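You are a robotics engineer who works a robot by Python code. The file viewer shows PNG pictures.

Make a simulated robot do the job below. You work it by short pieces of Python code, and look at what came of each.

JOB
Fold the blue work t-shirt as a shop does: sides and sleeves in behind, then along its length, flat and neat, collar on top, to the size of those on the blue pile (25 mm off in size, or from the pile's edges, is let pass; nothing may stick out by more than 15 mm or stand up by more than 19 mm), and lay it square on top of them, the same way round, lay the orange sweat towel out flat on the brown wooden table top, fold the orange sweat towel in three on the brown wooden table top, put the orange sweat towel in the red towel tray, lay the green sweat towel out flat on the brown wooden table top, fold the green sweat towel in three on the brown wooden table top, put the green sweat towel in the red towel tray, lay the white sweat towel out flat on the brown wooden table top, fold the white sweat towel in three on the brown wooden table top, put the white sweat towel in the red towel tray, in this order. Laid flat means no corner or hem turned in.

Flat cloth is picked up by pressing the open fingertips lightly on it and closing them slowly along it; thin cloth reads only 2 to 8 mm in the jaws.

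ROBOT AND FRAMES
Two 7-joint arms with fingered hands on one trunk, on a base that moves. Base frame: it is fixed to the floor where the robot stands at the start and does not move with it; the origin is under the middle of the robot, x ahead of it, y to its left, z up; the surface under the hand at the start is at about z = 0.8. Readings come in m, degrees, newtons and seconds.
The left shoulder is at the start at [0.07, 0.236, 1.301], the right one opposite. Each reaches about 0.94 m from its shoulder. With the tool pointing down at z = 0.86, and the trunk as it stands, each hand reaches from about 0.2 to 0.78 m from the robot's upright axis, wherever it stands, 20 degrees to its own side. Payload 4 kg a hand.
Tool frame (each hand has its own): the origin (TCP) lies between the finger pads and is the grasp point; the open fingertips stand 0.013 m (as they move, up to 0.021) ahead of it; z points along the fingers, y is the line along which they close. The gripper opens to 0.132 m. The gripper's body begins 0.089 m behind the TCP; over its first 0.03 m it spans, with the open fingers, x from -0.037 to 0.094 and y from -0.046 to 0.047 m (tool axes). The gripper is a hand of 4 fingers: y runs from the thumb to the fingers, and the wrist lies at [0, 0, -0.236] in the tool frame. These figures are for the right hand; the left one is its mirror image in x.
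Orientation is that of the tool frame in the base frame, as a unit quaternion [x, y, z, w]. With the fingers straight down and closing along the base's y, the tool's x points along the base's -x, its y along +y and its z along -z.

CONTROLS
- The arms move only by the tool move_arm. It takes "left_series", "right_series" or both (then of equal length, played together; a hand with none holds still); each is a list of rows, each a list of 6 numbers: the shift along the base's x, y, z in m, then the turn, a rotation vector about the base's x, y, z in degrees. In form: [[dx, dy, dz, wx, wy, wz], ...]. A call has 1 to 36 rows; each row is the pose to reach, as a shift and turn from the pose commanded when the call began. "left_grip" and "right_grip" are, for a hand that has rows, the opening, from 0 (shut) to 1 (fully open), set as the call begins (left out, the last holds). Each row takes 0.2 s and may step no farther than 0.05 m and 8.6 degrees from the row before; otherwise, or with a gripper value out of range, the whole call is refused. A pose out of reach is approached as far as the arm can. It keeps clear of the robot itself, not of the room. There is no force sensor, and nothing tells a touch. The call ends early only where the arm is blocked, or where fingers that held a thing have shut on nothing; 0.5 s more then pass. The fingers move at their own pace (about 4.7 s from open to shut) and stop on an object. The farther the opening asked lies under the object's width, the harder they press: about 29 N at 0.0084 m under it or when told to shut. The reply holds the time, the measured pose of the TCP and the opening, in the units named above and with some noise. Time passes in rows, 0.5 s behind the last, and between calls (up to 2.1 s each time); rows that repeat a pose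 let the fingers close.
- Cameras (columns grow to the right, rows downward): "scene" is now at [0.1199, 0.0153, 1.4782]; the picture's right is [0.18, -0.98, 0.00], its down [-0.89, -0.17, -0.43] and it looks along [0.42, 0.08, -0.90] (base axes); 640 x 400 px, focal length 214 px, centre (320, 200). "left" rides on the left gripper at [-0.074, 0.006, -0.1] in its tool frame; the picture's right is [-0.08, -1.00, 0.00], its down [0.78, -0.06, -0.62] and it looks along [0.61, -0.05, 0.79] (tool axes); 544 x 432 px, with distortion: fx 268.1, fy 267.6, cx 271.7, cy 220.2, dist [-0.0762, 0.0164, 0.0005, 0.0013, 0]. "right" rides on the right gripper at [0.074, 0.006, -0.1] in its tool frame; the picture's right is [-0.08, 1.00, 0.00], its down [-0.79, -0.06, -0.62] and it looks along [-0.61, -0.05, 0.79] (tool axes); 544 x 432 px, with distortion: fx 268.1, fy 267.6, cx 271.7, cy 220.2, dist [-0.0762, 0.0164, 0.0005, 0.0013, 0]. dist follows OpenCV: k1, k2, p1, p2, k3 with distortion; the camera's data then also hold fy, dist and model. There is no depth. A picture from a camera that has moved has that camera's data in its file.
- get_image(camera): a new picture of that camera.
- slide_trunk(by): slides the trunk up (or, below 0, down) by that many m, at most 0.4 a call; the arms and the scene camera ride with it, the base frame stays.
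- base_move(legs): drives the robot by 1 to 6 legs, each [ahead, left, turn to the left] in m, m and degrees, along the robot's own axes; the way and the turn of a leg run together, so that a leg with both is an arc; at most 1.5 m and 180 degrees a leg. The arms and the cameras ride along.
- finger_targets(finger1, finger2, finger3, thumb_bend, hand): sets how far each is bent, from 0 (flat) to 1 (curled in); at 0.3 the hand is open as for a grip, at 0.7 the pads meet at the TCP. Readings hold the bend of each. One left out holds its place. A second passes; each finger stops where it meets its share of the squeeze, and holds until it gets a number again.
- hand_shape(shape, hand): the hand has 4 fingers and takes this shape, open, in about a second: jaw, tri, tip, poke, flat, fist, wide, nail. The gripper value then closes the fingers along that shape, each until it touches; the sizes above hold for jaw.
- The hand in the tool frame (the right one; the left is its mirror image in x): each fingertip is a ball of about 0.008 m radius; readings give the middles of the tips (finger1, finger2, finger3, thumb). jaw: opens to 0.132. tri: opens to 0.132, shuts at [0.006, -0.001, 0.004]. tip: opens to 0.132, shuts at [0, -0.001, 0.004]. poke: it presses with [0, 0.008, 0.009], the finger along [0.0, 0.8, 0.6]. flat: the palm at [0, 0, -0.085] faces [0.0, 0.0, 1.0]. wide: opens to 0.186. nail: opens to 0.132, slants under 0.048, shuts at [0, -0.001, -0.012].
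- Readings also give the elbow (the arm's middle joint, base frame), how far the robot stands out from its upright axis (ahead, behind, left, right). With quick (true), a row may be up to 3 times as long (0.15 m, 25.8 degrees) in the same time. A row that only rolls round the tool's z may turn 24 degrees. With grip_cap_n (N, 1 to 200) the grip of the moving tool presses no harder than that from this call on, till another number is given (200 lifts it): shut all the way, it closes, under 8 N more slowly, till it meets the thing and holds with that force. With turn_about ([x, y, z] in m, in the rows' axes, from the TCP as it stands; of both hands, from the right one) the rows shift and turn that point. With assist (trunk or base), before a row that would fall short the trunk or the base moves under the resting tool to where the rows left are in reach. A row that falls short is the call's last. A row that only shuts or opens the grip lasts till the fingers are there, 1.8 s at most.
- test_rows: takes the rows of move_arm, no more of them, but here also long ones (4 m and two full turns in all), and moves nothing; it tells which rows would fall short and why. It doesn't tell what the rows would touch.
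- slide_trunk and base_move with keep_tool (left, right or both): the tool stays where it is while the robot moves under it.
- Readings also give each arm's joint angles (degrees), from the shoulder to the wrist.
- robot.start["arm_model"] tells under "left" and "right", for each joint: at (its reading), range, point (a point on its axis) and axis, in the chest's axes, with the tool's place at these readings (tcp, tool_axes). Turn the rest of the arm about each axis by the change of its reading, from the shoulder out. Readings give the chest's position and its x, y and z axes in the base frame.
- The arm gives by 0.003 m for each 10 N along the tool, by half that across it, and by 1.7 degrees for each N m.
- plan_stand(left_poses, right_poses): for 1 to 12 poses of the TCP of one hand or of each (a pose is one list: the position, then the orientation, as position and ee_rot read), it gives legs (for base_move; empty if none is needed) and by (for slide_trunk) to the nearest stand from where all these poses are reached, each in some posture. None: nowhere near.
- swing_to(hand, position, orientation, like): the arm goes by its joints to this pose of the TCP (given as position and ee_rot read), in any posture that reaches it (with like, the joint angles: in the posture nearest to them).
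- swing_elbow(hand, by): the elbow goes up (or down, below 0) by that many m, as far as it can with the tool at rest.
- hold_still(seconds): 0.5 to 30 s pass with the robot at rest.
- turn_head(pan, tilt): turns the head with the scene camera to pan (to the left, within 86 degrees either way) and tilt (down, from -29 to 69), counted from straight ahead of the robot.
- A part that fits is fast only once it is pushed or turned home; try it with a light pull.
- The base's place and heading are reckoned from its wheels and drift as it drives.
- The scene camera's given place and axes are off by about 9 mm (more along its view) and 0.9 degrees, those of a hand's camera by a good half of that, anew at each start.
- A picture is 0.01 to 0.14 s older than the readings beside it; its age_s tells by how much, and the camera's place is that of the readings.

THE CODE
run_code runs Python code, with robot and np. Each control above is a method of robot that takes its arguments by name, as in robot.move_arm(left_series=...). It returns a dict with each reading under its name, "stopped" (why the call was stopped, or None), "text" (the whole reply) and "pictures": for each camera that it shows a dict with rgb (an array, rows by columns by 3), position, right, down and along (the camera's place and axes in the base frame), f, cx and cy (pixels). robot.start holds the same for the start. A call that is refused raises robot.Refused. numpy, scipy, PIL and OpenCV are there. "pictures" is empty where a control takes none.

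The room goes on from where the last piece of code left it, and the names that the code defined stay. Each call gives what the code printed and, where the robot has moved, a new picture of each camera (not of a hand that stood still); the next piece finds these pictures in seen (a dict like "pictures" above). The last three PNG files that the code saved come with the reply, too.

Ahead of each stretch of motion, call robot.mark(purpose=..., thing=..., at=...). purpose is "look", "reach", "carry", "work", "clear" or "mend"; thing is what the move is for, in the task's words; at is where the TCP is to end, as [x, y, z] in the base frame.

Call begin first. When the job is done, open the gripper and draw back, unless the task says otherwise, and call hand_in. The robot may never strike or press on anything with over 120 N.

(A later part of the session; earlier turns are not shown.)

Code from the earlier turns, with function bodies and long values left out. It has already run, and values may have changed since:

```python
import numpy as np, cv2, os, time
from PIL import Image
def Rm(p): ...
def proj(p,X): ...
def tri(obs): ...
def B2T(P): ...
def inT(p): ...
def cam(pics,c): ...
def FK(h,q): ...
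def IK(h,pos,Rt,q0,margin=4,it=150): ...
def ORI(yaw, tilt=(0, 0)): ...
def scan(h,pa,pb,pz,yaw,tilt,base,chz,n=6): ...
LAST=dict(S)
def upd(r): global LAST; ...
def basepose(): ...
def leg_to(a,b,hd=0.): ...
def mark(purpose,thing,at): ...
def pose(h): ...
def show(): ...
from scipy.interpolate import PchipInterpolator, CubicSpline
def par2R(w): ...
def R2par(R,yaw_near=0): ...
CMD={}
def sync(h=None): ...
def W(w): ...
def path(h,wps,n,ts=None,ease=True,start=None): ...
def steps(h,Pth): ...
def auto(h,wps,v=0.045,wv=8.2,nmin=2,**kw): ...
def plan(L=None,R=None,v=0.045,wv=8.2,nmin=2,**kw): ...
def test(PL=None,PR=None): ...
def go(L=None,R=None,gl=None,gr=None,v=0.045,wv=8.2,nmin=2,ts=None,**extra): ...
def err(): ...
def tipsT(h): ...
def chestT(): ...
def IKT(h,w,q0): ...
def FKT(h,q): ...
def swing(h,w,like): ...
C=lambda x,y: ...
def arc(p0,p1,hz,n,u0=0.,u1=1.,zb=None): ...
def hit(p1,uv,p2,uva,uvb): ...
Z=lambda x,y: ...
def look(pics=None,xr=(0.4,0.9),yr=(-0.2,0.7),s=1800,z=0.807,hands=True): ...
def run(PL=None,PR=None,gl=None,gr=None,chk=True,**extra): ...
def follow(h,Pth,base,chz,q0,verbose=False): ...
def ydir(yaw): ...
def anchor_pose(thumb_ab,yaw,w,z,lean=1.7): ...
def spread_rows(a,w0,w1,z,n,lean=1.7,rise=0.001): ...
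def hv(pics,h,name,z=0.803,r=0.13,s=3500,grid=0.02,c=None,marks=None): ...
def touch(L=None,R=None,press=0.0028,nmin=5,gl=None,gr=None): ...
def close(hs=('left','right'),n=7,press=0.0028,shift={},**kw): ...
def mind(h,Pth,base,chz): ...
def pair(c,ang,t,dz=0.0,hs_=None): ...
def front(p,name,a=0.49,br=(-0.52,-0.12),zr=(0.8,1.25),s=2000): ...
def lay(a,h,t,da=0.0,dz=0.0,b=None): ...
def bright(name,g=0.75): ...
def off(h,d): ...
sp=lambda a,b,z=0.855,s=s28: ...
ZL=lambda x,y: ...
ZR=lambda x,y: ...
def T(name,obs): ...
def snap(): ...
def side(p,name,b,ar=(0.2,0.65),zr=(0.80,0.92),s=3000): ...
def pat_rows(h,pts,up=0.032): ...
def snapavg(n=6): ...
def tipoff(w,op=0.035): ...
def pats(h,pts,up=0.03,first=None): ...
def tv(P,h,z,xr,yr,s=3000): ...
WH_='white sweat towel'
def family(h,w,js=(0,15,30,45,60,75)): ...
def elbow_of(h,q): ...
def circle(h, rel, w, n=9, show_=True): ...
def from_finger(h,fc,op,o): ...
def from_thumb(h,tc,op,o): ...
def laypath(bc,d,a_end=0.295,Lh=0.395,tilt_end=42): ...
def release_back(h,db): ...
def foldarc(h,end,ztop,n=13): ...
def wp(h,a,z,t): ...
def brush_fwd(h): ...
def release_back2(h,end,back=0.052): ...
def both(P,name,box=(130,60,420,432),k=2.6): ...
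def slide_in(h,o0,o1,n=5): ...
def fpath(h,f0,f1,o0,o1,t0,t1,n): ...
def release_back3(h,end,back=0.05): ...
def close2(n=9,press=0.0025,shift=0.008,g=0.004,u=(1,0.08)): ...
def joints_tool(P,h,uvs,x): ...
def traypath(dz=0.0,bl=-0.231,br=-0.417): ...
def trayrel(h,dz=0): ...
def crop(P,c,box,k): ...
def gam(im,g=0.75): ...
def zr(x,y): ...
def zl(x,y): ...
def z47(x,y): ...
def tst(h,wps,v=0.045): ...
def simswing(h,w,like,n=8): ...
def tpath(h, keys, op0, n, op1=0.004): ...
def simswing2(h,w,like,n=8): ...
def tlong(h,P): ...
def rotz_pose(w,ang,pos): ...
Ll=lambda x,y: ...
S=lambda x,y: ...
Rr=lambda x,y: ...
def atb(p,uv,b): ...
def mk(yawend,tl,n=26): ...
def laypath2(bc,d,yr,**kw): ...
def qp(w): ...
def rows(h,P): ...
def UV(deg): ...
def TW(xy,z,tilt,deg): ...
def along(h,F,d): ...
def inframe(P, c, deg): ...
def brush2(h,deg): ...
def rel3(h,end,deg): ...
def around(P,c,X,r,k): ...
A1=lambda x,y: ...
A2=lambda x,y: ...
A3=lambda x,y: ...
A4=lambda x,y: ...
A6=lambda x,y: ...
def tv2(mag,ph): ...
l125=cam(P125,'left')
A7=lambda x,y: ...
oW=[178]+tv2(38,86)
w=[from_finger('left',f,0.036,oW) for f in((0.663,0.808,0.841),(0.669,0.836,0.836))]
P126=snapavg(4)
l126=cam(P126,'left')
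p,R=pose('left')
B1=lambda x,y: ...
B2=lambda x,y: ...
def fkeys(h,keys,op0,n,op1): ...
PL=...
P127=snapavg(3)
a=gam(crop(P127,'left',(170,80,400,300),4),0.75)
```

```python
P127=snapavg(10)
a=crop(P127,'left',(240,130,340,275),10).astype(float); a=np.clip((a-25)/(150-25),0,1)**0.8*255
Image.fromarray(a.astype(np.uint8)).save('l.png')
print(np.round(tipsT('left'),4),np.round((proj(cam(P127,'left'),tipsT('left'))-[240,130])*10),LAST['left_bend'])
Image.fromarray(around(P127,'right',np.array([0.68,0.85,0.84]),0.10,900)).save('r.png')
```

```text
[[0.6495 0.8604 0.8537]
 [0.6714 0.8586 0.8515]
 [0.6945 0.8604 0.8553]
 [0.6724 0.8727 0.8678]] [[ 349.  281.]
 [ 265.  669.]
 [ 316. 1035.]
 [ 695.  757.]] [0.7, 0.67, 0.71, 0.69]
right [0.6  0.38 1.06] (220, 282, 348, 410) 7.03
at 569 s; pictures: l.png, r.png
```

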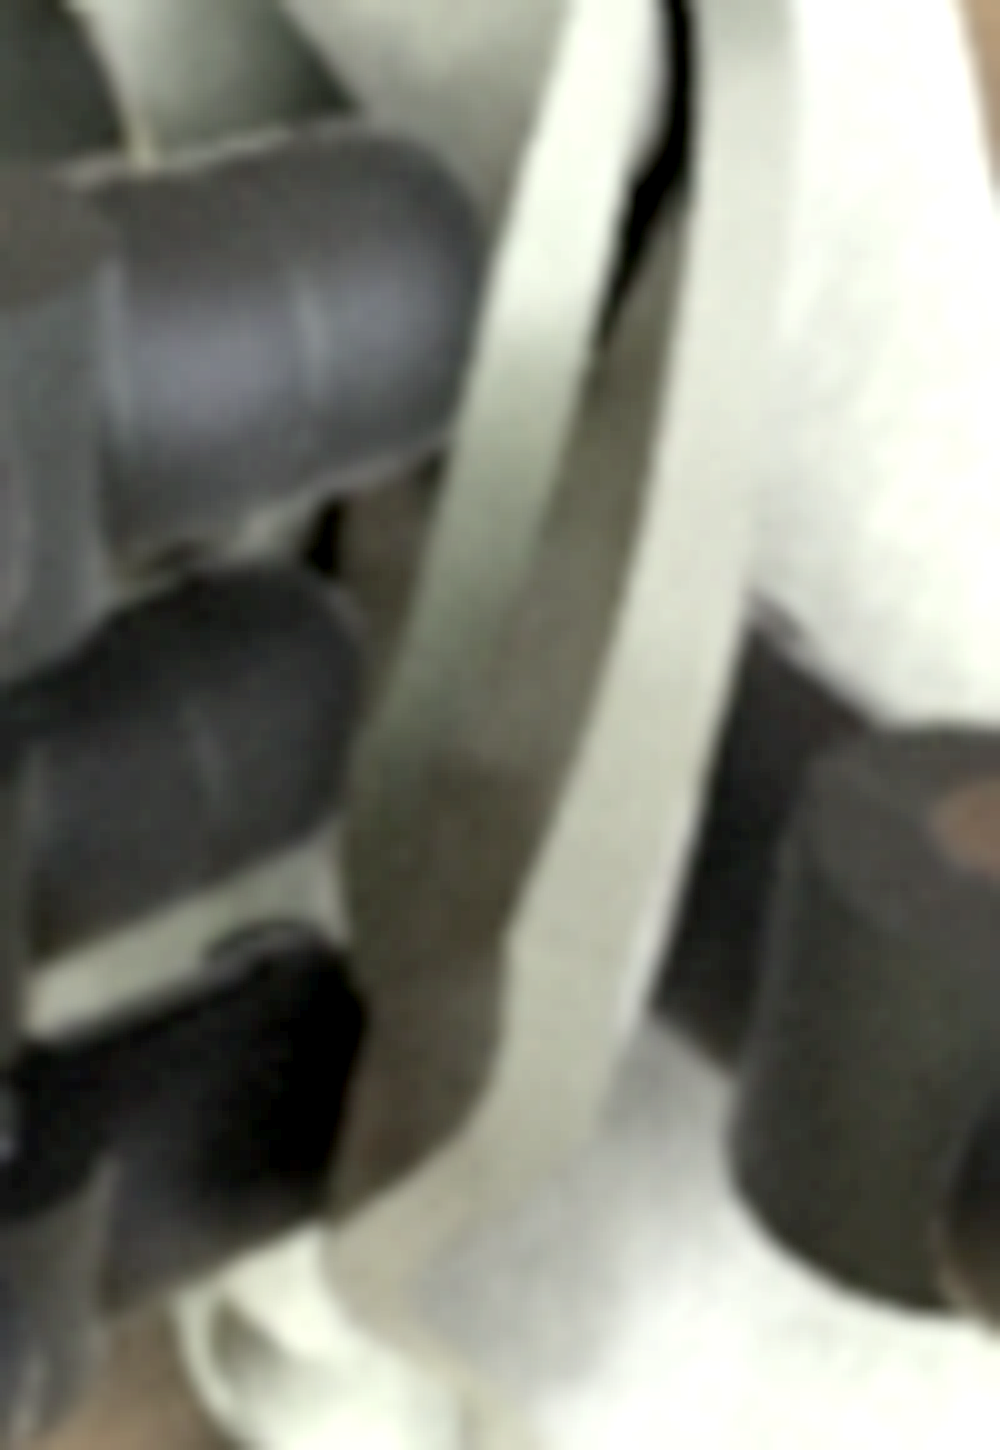

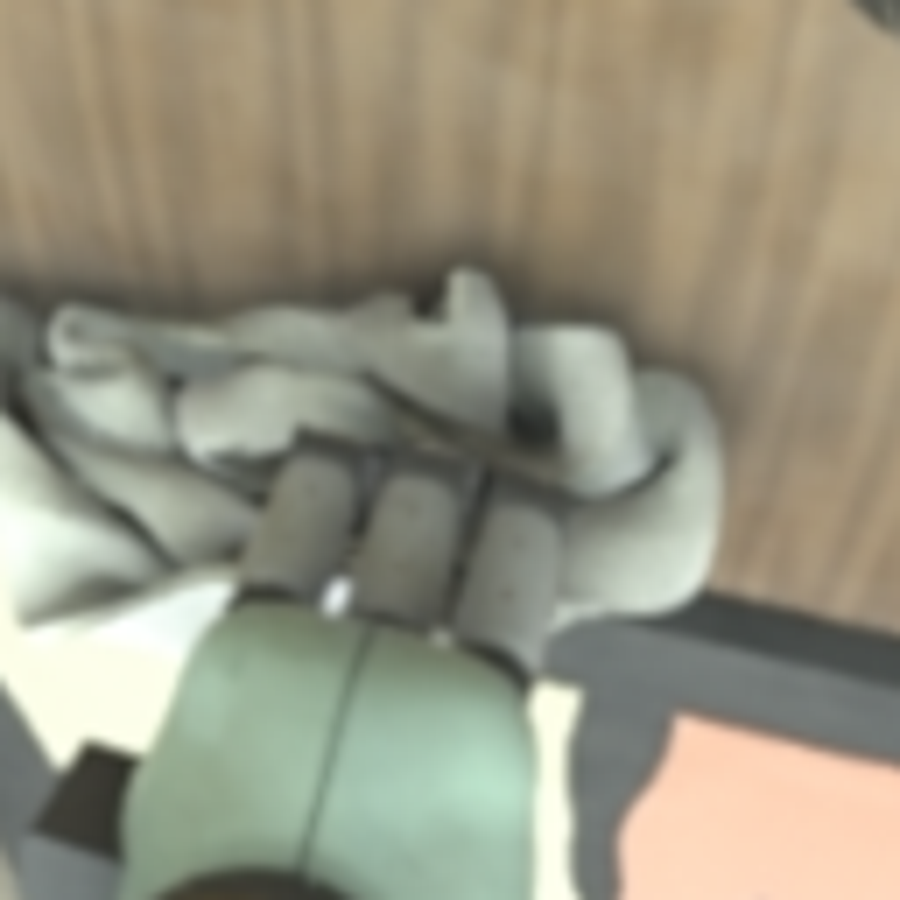

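```python
mark('mend',WH_,[0.672,0.86,0.866])
c=CMD['left'].copy(); zt=par2R(c).apply([0,0,1])
w=c.copy(); w[:3]-=0.009*zt
run(np.array([c,c*0.7+w*0.3,c*0.3+w*0.7,w]),None,gl=0.021); err()
P128=snapavg(6)
a=crop(P128,'left',(220,110,360,280),7).astype(float); a=np.clip((a-25)/(170-25),0,1)**0.8*255
Image.fromarray(a.astype(np.uint8)).save('l.png')
```

```text
left meas-cmd mm [-0.3  1.5 -0.8] deg [ 0.1 -0.  -0.2] w 0.0196 bend [0.64, 0.64, 0.64, 0.64]
right meas-cmd mm [0.2 1.6 0.1] deg [-0. -0. -0.] w 0.0339 bend [0.59, 0.59, 0.59, 0.6]
at 571 s; pictures: scene, left, l.png
```

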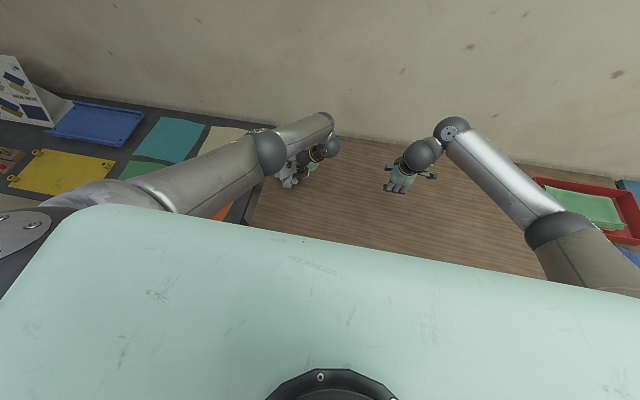

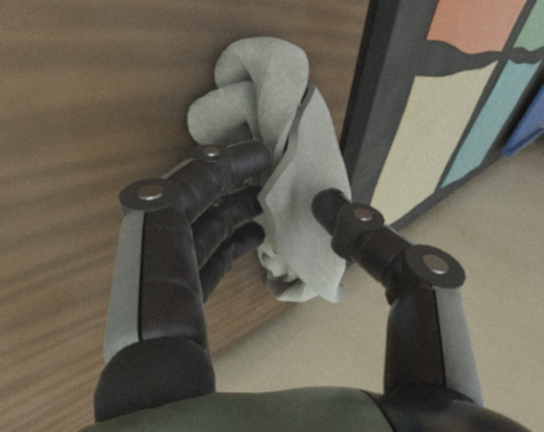

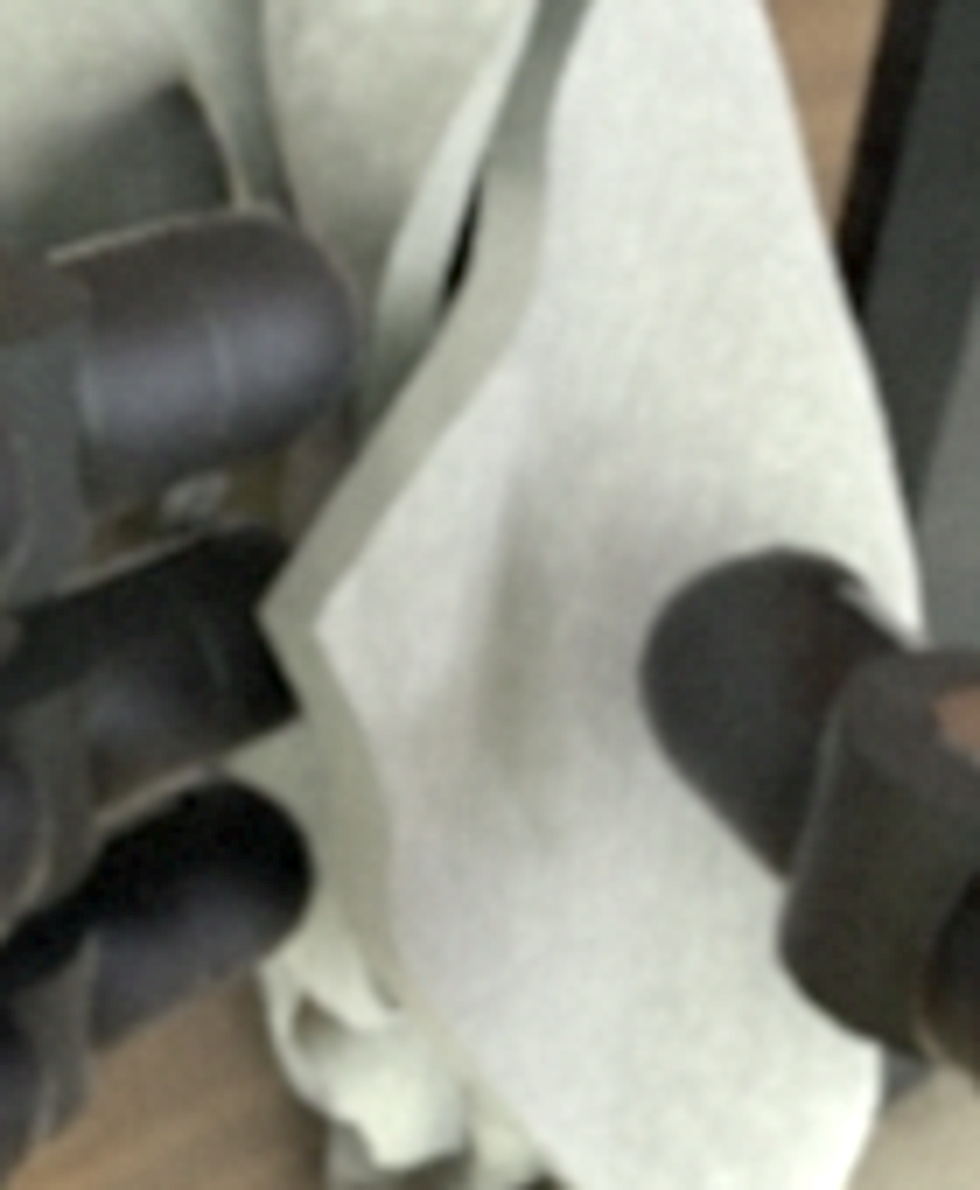

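```python
print(np.round(tipsT('left'),4))
f0=CMD['left'][:3]+par2R(CMD['left']).apply([0,0.008+0.0105,0.005]); print(f0)
PL=fkeys('left',[(0,f0,oW),(2,f0+[0.0005,0.006,0.004],oW),(4,f0+[0.0005,0.005,0.006],oW)],0.021,4,0.012)
run(PL,None,gl=0.013); err()
P129=snapavg(6)
a=crop(P129,'left',(220,110,360,280),7).astype(float); a=np.clip((a-25)/(170-25),0,1)**0.8*255
Image.fromarray(a.astype(np.uint8)).save('l.png')
```

```text
[[0.6484 0.8475 0.8542]
 [0.6707 0.8474 0.8551]
 [0.6941 0.8476 0.8555]
 [0.6719 0.8775 0.8788]]
[0.671533   0.84632036 0.85563095]
left meas-cmd mm [-0.2  1.8 -0.9] deg [ 0.1 -0.  -0.2] w 0.0109 bend [0.68, 0.68, 0.69, 0.68]
right meas-cmd mm [0.1 1.5 0.1] deg [-0. -0. -0.] w 0.0339 bend [0.59, 0.59, 0.59, 0.6]
at 573 s; pictures: scene, left, l.png
```

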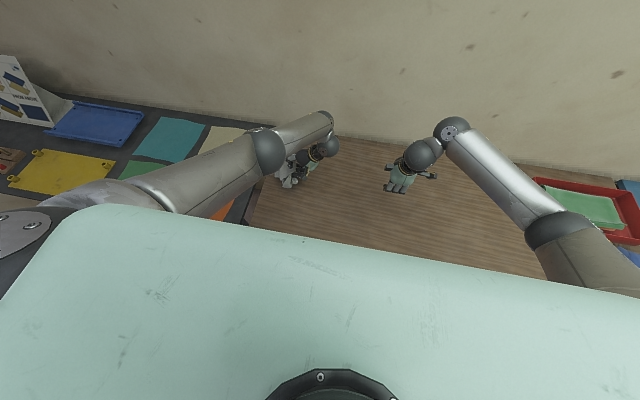

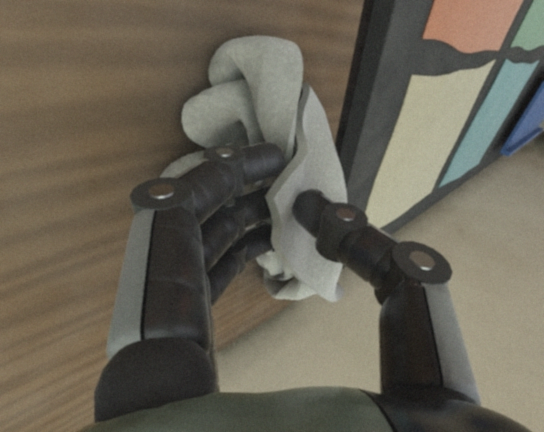

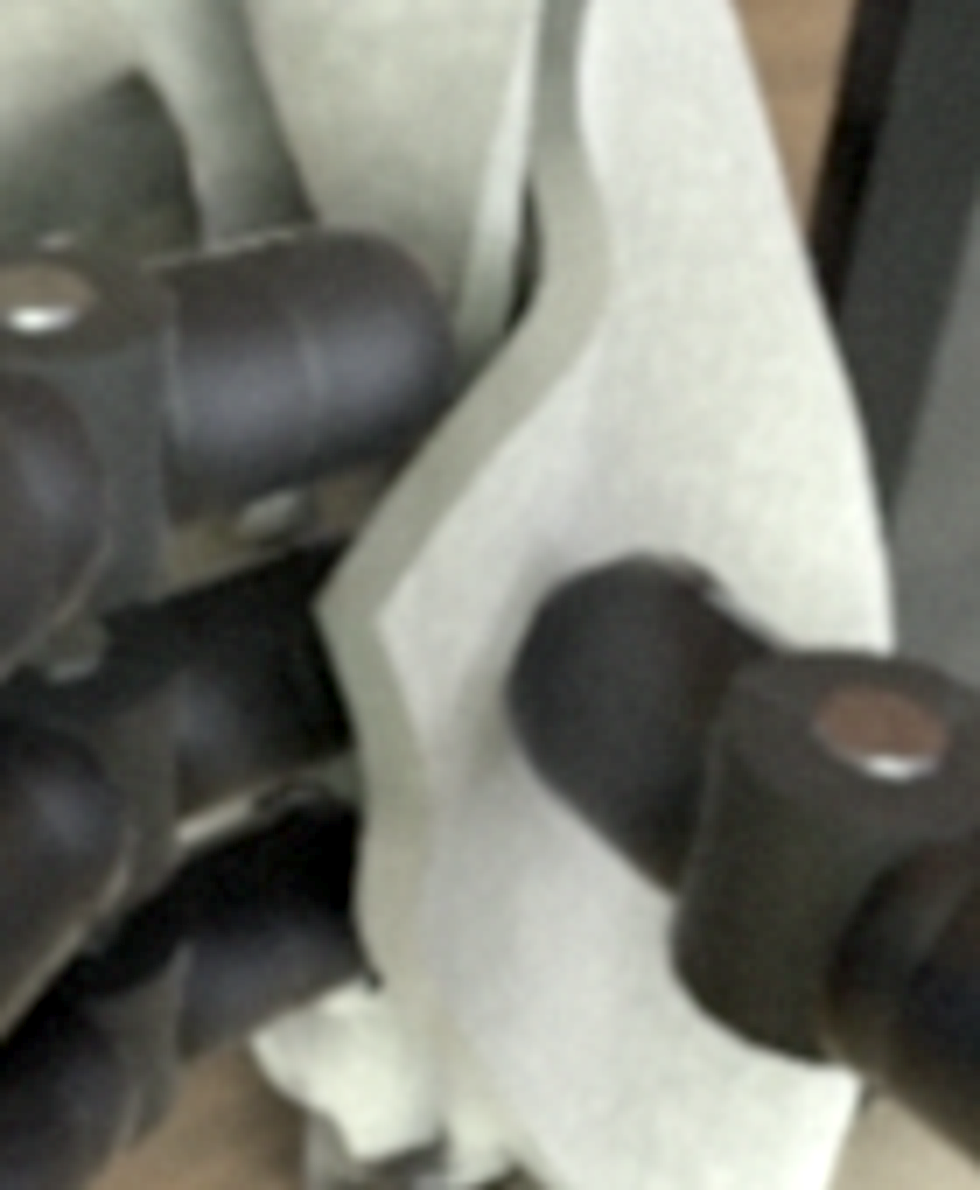

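```python
upd(robot.finger_targets(finger1=0.66,finger2=0.76,finger3=0.67,thumb_bend=0.76,hand='left')); print(LAST['left_bend'],LAST['left_gripper_width'])
mark('work',WH_,[0.62,0.74,1.31])
c=CMD['left'].copy()
go([c+W([-0.002,-0.008,0.04])],None,v=0.015); err()
P130=snapavg(4)
Image.fromarray(gam(crop(P130,'left',(150,0,420,320),4),0.75)).save('l.png')
```

```text
[0.66, 0.69, 0.67, 0.69] 0.0175
left meas-cmd mm [-0.   1.7 -0.6] deg [ 0.   0.1 -0. ] w 0.0178 bend [0.66, 0.69, 0.67, 0.69]
right meas-cmd mm [ 0.3  1.5 -0.1] deg [-0. -0. -0.] w 0.0339 bend [0.59, 0.59, 0.59, 0.6]
at 575 s; pictures: scene, left, l.png
```

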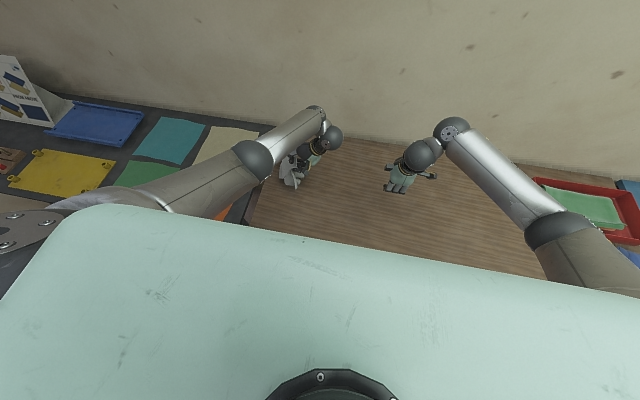

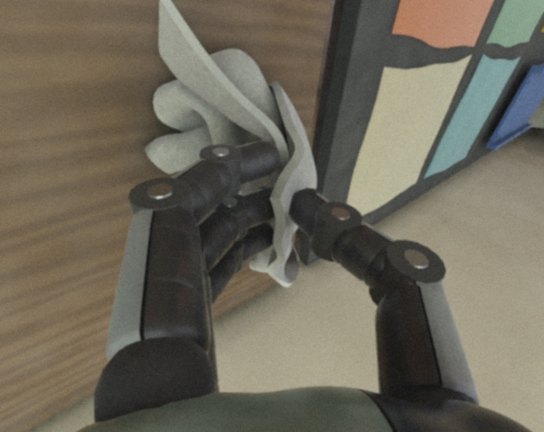

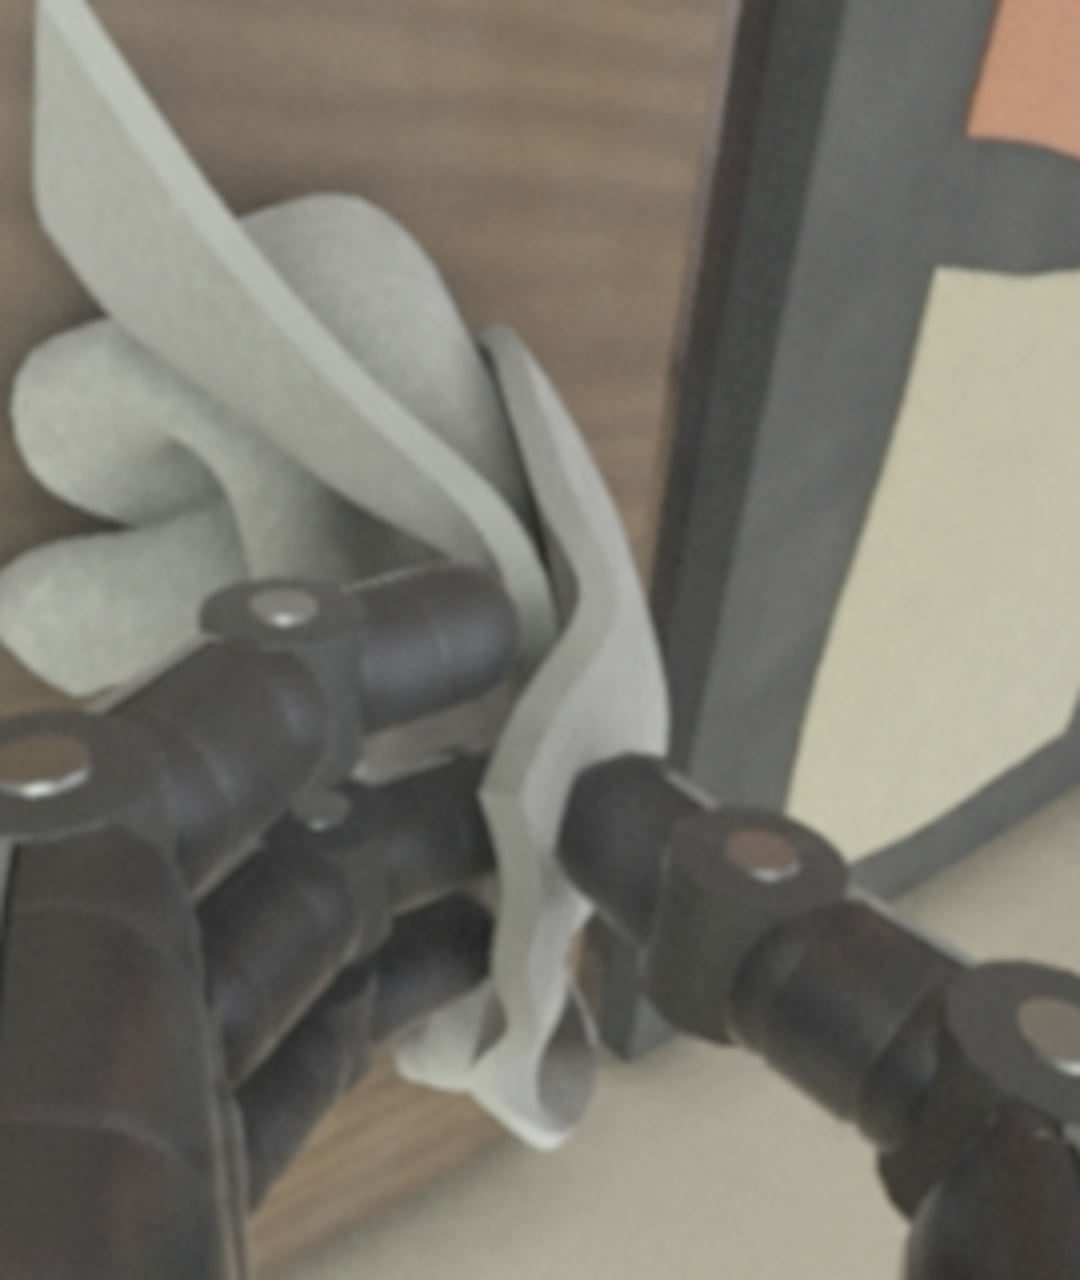

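```python
wL=[[0.655,0.825,0.97,175,4,20],[0.635,0.79,1.05,170,10,4]]
print(tst('left',wL)[1][:200])
go(wL,None,v=0.03); show()
P131=snapavg(3)
Image.fromarray(gam(crop(P131,'left',(0,0,544,432),2),0.75)).save('l.png')
Image.fromarray(around(P131,'right',np.array([0.66,0.83,0.93]),0.18,900)).save('r.png')
Image.fromarray(gam(around(P131,'scene',np.array([0.66,0.83,0.93]),0.18,900))).save('s.png')
```

```text
every row is in reach
left fingertips at the last pose, as now bent (base frame): [[0.422, 0.897, 1.039], [0.444, 0.903, 1.044], [0.467, 0.901, 1.047], [0.443, 0.92, 1.048]]
left [0.6349 0.7906 1.0496] y [-0.17 -0.98 -0.1 ] z [ 0.18  0.07 -0.98] w 0.0171 fingers [15.7, -2.4, -11.9, 105.9, -13.7, -112.9, -75.8] elb [0.28 0.86 1.12]
right [0.6405 0.4648 0.9667] y [-0.96  0.   -0.28] z [ 0.28 -0.   -0.96] w 0.0339 jaw [44.5, 34.5, -55.8, 94.5, -82.6, -47.6, -48.5] elb [0.38 0.24 1.25]
base [ 0.0866  0.6467 -0.0428] chest 1.4479 t 579.7
right [0.6  0.38 1.06] (152, 270, 410, 528) 3.49
scene [0.2  0.66 1.63] (241, 108, 353, 220) 8.04
at 584 s; pictures: scene, left, l.png, r.png, s.png
```

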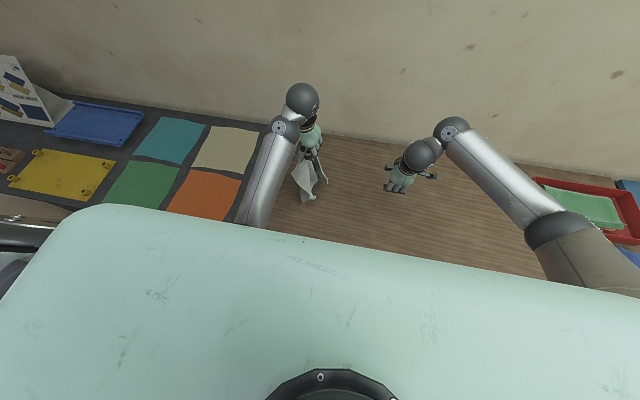

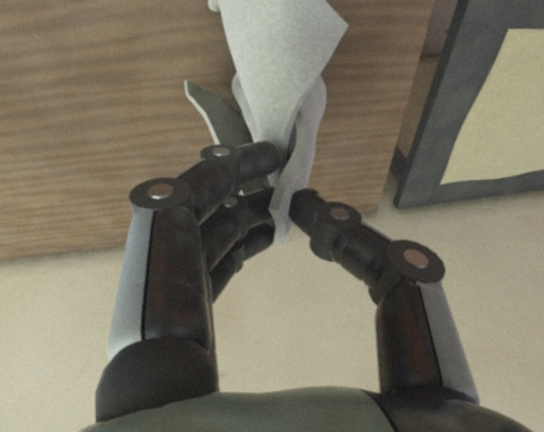

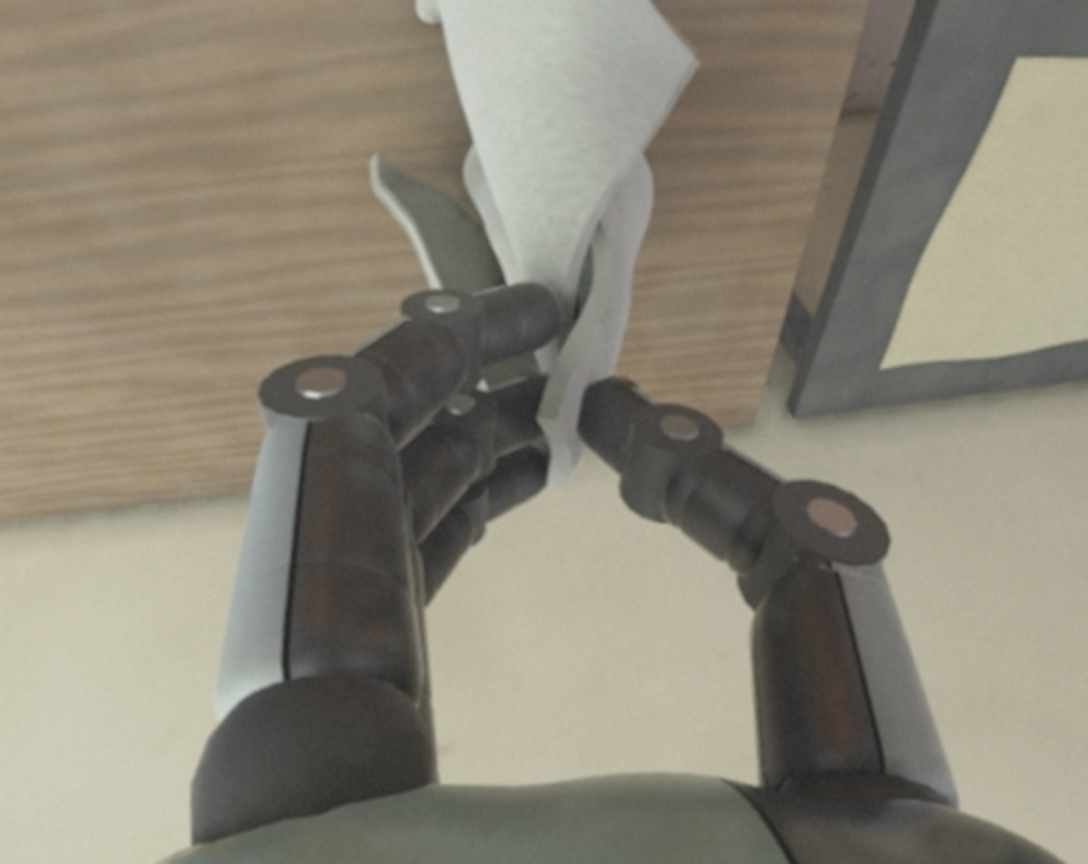

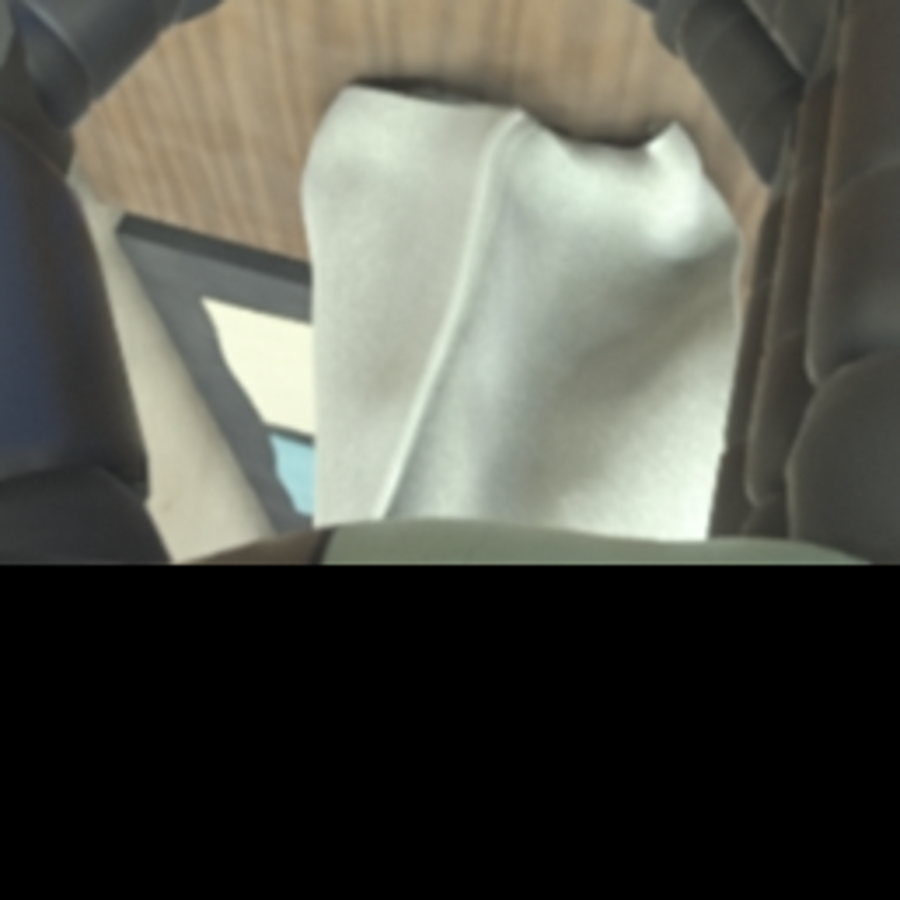

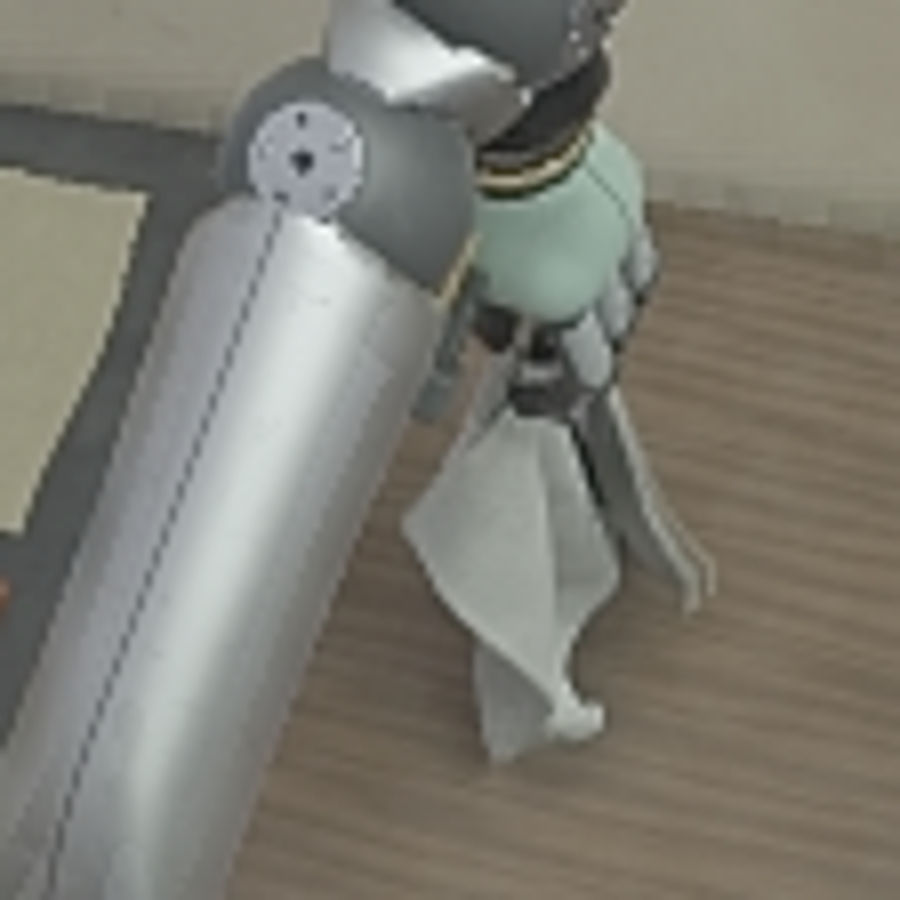

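```python
P132=snapavg(2)
s_,r_,l_=cam(P132,'scene'),cam(P132,'right'),cam(P132,'left')
Image.fromarray(gam(crop(P132,'scene',(280,140,340,212),14),0.7)).save('s.png')
Image.fromarray(crop(P132,'right',(225,280,380,432),7)).save('r.png')
Image.fromarray(gam(crop(P132,'left',(170,0,370,250),5),0.75)).save('l.png')
print(np.round(r_['position'],3),np.round(l_['position'],3))
```

```text
[0.605 0.385 1.062] [0.542 0.782 1.14 ]
at 584 s; pictures: s.png, r.png, l.png
```

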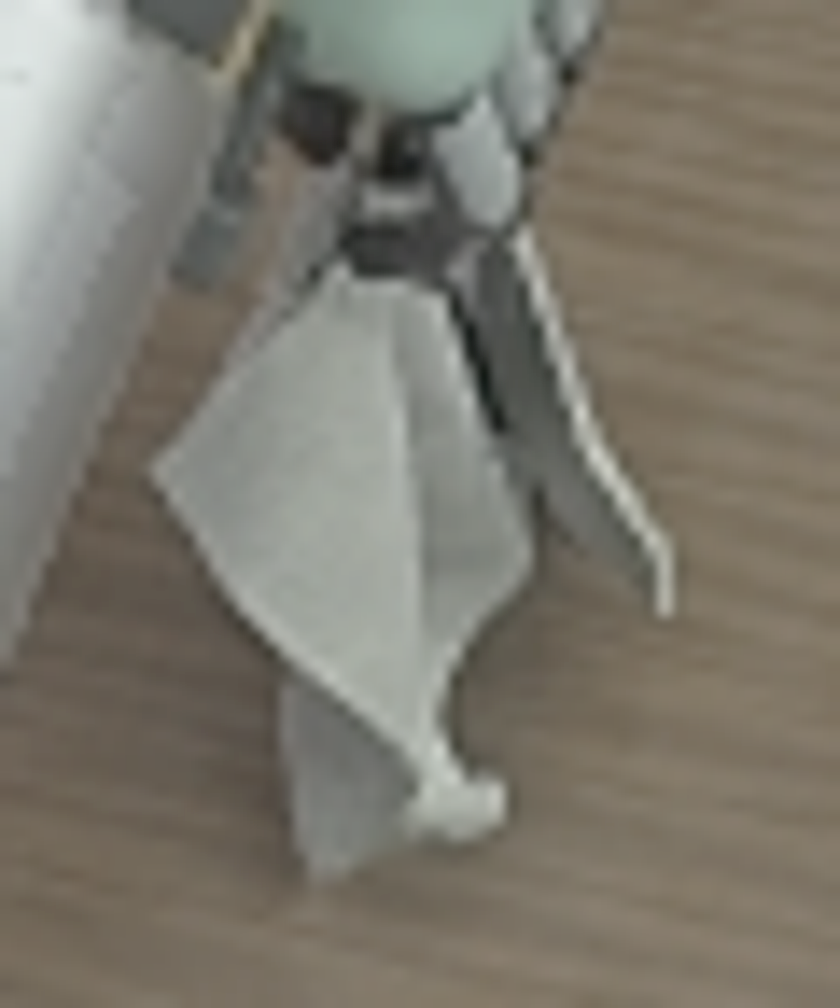

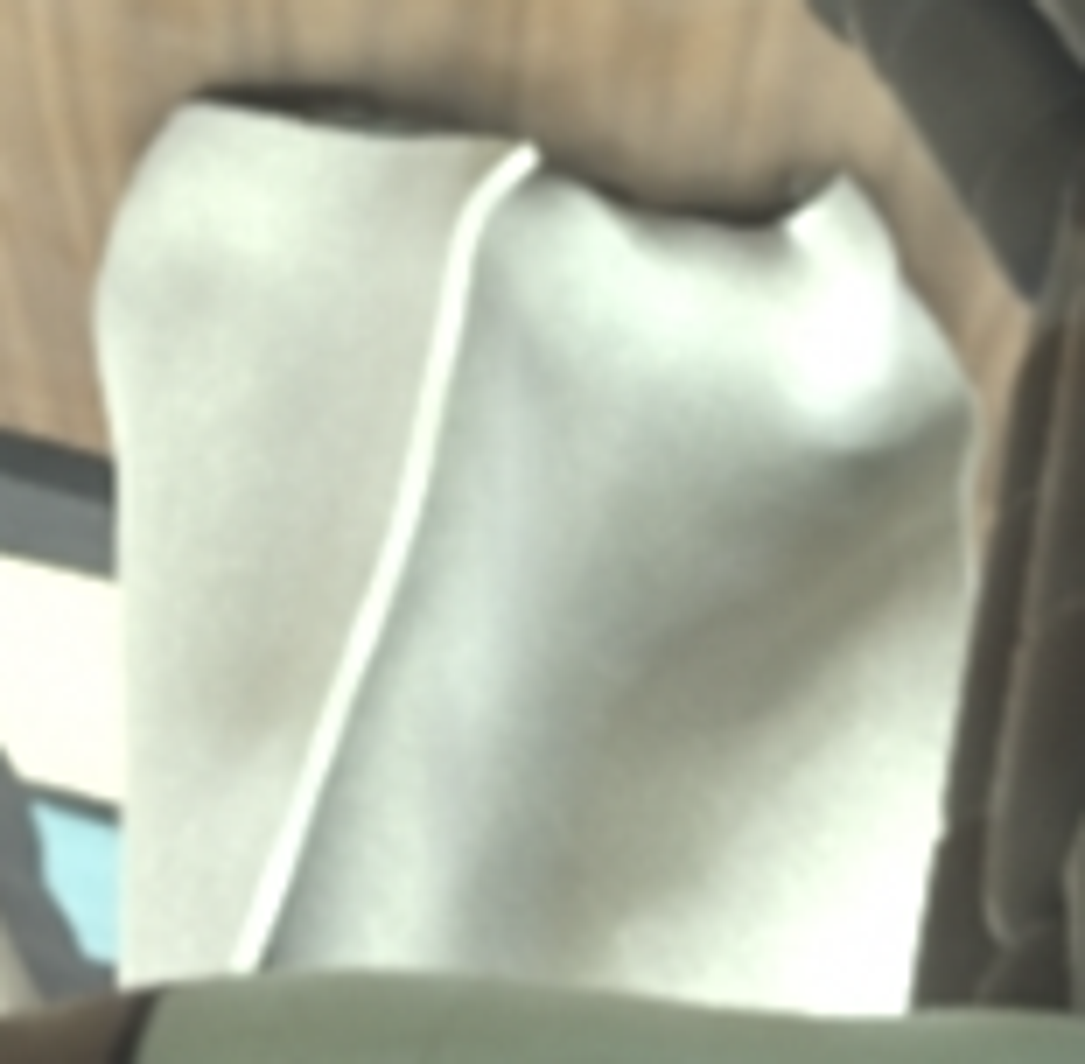

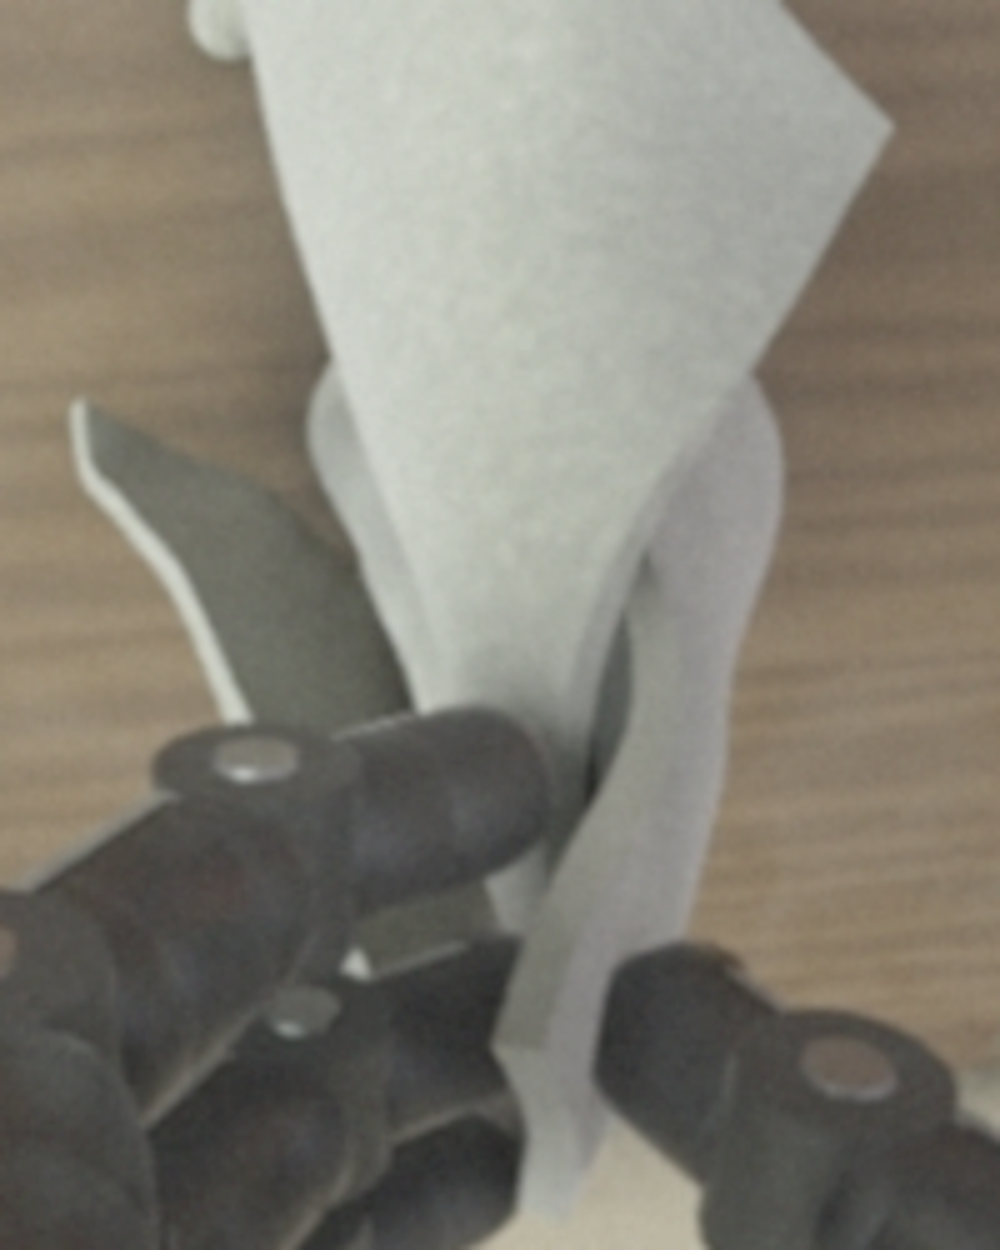

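```python
S=lambda x,y:(280+x/14,140+y/14); Rr=lambda x,y:(225+x/7,280+y/7); Ll=lambda x,y:(170+x/5,y/5)
T('W4 s+r',[(s_,S(665,615)),(r_,Rr(533,148))]); T('W4 l+r',[(l_,Ll(80,400)),(r_,Rr(533,148))])
T('W4 bend',[(s_,S(668,550)),(r_,Rr(468,225))])
print('hem',[np.round(hit(r_,Rr(*q),s_,S(668,550),S(525,240)),3) for q in((440,380),(400,540),(320,760),(245,960))])
T('W3',[(s_,S(150,472)),(l_,Ll(893,127))])
print('long hem at W4',[np.round(hit(s_,S(*q),l_,Ll(90,405),Ll(350,545)),3) for q in((610,580),(550,520))])
print(np.round(tipsT('left'),3))
```

```text
W4 s+r [0.6498 0.705  0.8385] [[-0.0, -0.2], [0.6, -0.2]]
W4 l+r [0.6465 0.7075 0.8357] [[1.4, 4.6], [3.3, -0.3]]
W4 bend [0.6593 0.7065 0.8586] [[0.0, 0.0], [-0.1, 0.0]]
hem [array([0.658, 0.714, 0.887]), array([0.658, 0.723, 0.915]), array([0.664, 0.737, 0.949]), array([0.669, 0.749, 0.979])]
W3 [0.5737 0.827  0.9986] [[0.0, 0.0], [0.4, 0.1]]
long hem at W4 [array([0.982, 0.77 , 0.274]), array([1.015, 0.808, 0.268])]
[[0.611 0.781 1.039]
 [0.634 0.78  1.044]
 [0.656 0.774 1.048]
 [0.637 0.798 1.048]]
at 584 s; pictures: none, as the robot has not moved
```

```python
print([np.round(hit(s_,S(*q),r_,Rr(480,140),Rr(330,130)),3) for q in((640,598),(610,580),(580,550),(550,520))])
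print([np.round(hit(l_,Ll(*q),r_,Rr(480,140),Rr(330,130)),3) for q in((130,425),(190,460),(260,485),(340,540))])
base=basepose(); chz=LAST['chest position'][2]
for yaw,mag,ph in((60,60,60),(55,55,55),(60,50,60)):
    o=[yaw]+tv2(mag,ph); print(np.round(o)); res=circle('right',np.array([0.67,0.727,0.862])-[base[0],base[1],chz],o)
```

```text
[array([0.656, 0.714, 0.833]), array([0.665, 0.724, 0.826]), array([0.677, 0.736, 0.82 ]), array([0.69 , 0.748, 0.813])]
[array([0.65 , 0.715, 0.83 ]), array([0.662, 0.725, 0.825]), array([0.673, 0.739, 0.817]), array([0.692, 0.755, 0.809])]
[60. 30. 52.]
0 0.0 [  15   -6   -5   54  -44  -20 -110] elb [ 0.19 -0.2  -0.33]
15 0.0 [ 17   1 -20  55 -39 -12 -98] elb [ 0.2  -0.23 -0.32]
30 0.0 [ 20   7 -35  57 -32  -5 -85] elb [ 0.21 -0.26 -0.32]
45 0.0 [ 26  13 -52  59 -24   1 -71] elb [ 0.23 -0.29 -0.3 ]
60 0.0 [ 33  17 -70  60 -13   5 -56] elb [ 0.26 -0.31 -0.28]
75 0.0 [ 41  18 -89  61  -1   6 -42] elb [ 0.29 -0.32 -0.26]
90 0.0 [  49   17 -107   60   10    5  -27] elb [ 0.32 -0.31 -0.23]
105 0.0 [  56   13 -125   59   21    2  -12] elb [ 0.34 -0.29 -0.21]
120 0.0 [  62    8 -142   58   31   -3    2] elb [ 0.36 -0.27 -0.18]
135 8.3 [  64    6 -147   58   31   -6    6] elb [ 0.37 -0.26 -0.17]
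[55. 32. 45.]
0 0.0 [  12   -5  -12   62  -35  -25 -104] elb [ 0.17 -0.2  -0.33]
15 0.0 [ 15   2 -25  63 -31 -19 -91] elb [ 0.18 -0.24 -0.33]
30 0.0 [ 19   9 -40  64 -26 -13 -78] elb [ 0.2  -0.27 -0.32]
45 0.0 [ 26  14 -56  65 -19  -9 -64] elb [ 0.23 -0.3  -0.3 ]
60 0.0 [ 34  18 -73  65 -11  -6 -51] elb [ 0.26 -0.31 -0.28]
75 0.0 [ 42  19 -90  66  -2  -5 -37] elb [ 0.3  -0.32 -0.25]
90 0.0 [  51   17 -108   66    7   -5  -23] elb [ 0.33 -0.31 -0.22]
105 0.0 [  59   14 -125   65   15   -7   -9] elb [ 0.35 -0.29 -0.19]
120 0.0 [  65    8 -141   64   23  -11    4] elb [ 0.37 -0.27 -0.17]
135 6.9 [  68    5 -147   64   24  -13   10] elb [ 0.38 -0.25 -0.15]
[60. 25. 43.]
0 0.0 [  15   -7   -9   60  -39  -33 -106] elb [ 0.19 -0.19 -0.32]
15 0.0 [ 18   0 -23  60 -38 -25 -93] elb [ 0.2  -0.23 -0.32]
30 0.0 [ 22   7 -37  61 -34 -19 -80] elb [ 0.22 -0.26 -0.31]
45 0.0 [ 28  12 -52  62 -29 -13 -67] elb [ 0.25 -0.29 -0.29]
60 0.0 [ 35  16 -69  63 -22  -8 -54] elb [ 0.27 -0.31 -0.27]
75 0.0 [ 44  18 -86  64 -13  -5 -40] elb [ 0.3  -0.31 -0.24]
90 0.0 [  53   17 -104   65   -4   -3  -26] elb [ 0.33 -0.31 -0.21]
105 0.0 [  61   14 -121   65    5   -3  -12] elb [ 0.36 -0.3  -0.18]
120 0.0 [  67    9 -137   64   14   -5    2] elb [ 0.38 -0.27 -0.16]
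135 4.5 [  71    4 -147   64   19   -7   11] elb [ 0.39 -0.25 -0.14]
at 584 s; pictures: none, as the robot has not moved
```

```python
print(CMD)
show(LAST) if False else None
```

```text
{'left': array([  0.635,   0.79 ,   1.05 , 170.   ,  10.   ,   4.   ]), 'right': array([ 0.64032262,  0.46295204,  0.9665    , 89.78331959, 16.10298365,
       -0.12508976])}
at 584 s; pictures: none, as the robot has not moved
```

```python
P133=snap()
print(LAST['text'][:1500])
Image.fromarray(P133['scene']['rgb']).resize((1280,800),Image.BICUBIC).save('s.png')
Image.fromarray(P133['right']['rgb']).resize((1088,864),Image.BICUBIC).save('r.png')
Image.fromarray(P133['left']['rgb']).resize((1088,864),Image.BICUBIC).save('l.png')
```

```text
clock: 0.0
left_position: [0.3445, 0.4861, 1.099]
left_ee_rot: [-0.003, 1.0, 0.002, 0.002]
left_gripper_width: 0.1319
left_shape: jaw
left_bend: [0.3, 0.3, 0.3, 0.3]
left_fingertips: [[-0.0233, 0.0743, 0.0043], [0.0009, 0.0745, 0.0048], [0.0235, 0.0738, 0.0051], [0.0009, -0.0756, 0.0032]]
left_joint angles: [11.4, 124.0, -15.9, 125.1, -67.6, 25.0, -147.7]
left_elbow: [0.063, 0.5279, 1.4901]
right_position: [0.5594, 0.0422, 1.1617]
right_ee_rot: [0.001, 1.0, 0.004, 0.001]
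right_gripper_width: 0.1319
right_shape: jaw
right_bend: [0.3, 0.3, 0.3, 0.3]
right_fingertips: [[0.0228, 0.0746, 0.0049], [0.0004, 0.0745, 0.0048], [-0.0234, 0.0744, 0.0053], [0.0001, -0.0739, 0.0039]]
right_joint angles: [128.4, -4.0, -120.0, 74.6, -68.3, 45.3, 77.4]
right_elbow: [0.35, -0.184, 1.5031]
trunk travel left (down, up): [-0.78, 0.16]
robot x, y, heading: [0.0034, -0.0018, 0.2]
stands out: [0.61, 0.29, 0.61, 0.3]
chest position: [0.0037, 0.0028, 1.3006]
chest axes: [[1.0, 0.0, -0.0028], [0.0, 1.0, -0.0021], [0.0028, 0.0021, 1.0]]
head pan, tilt: [10.5, 64.5]
at 584 s; pictures: s.png, r.png, l.png
```

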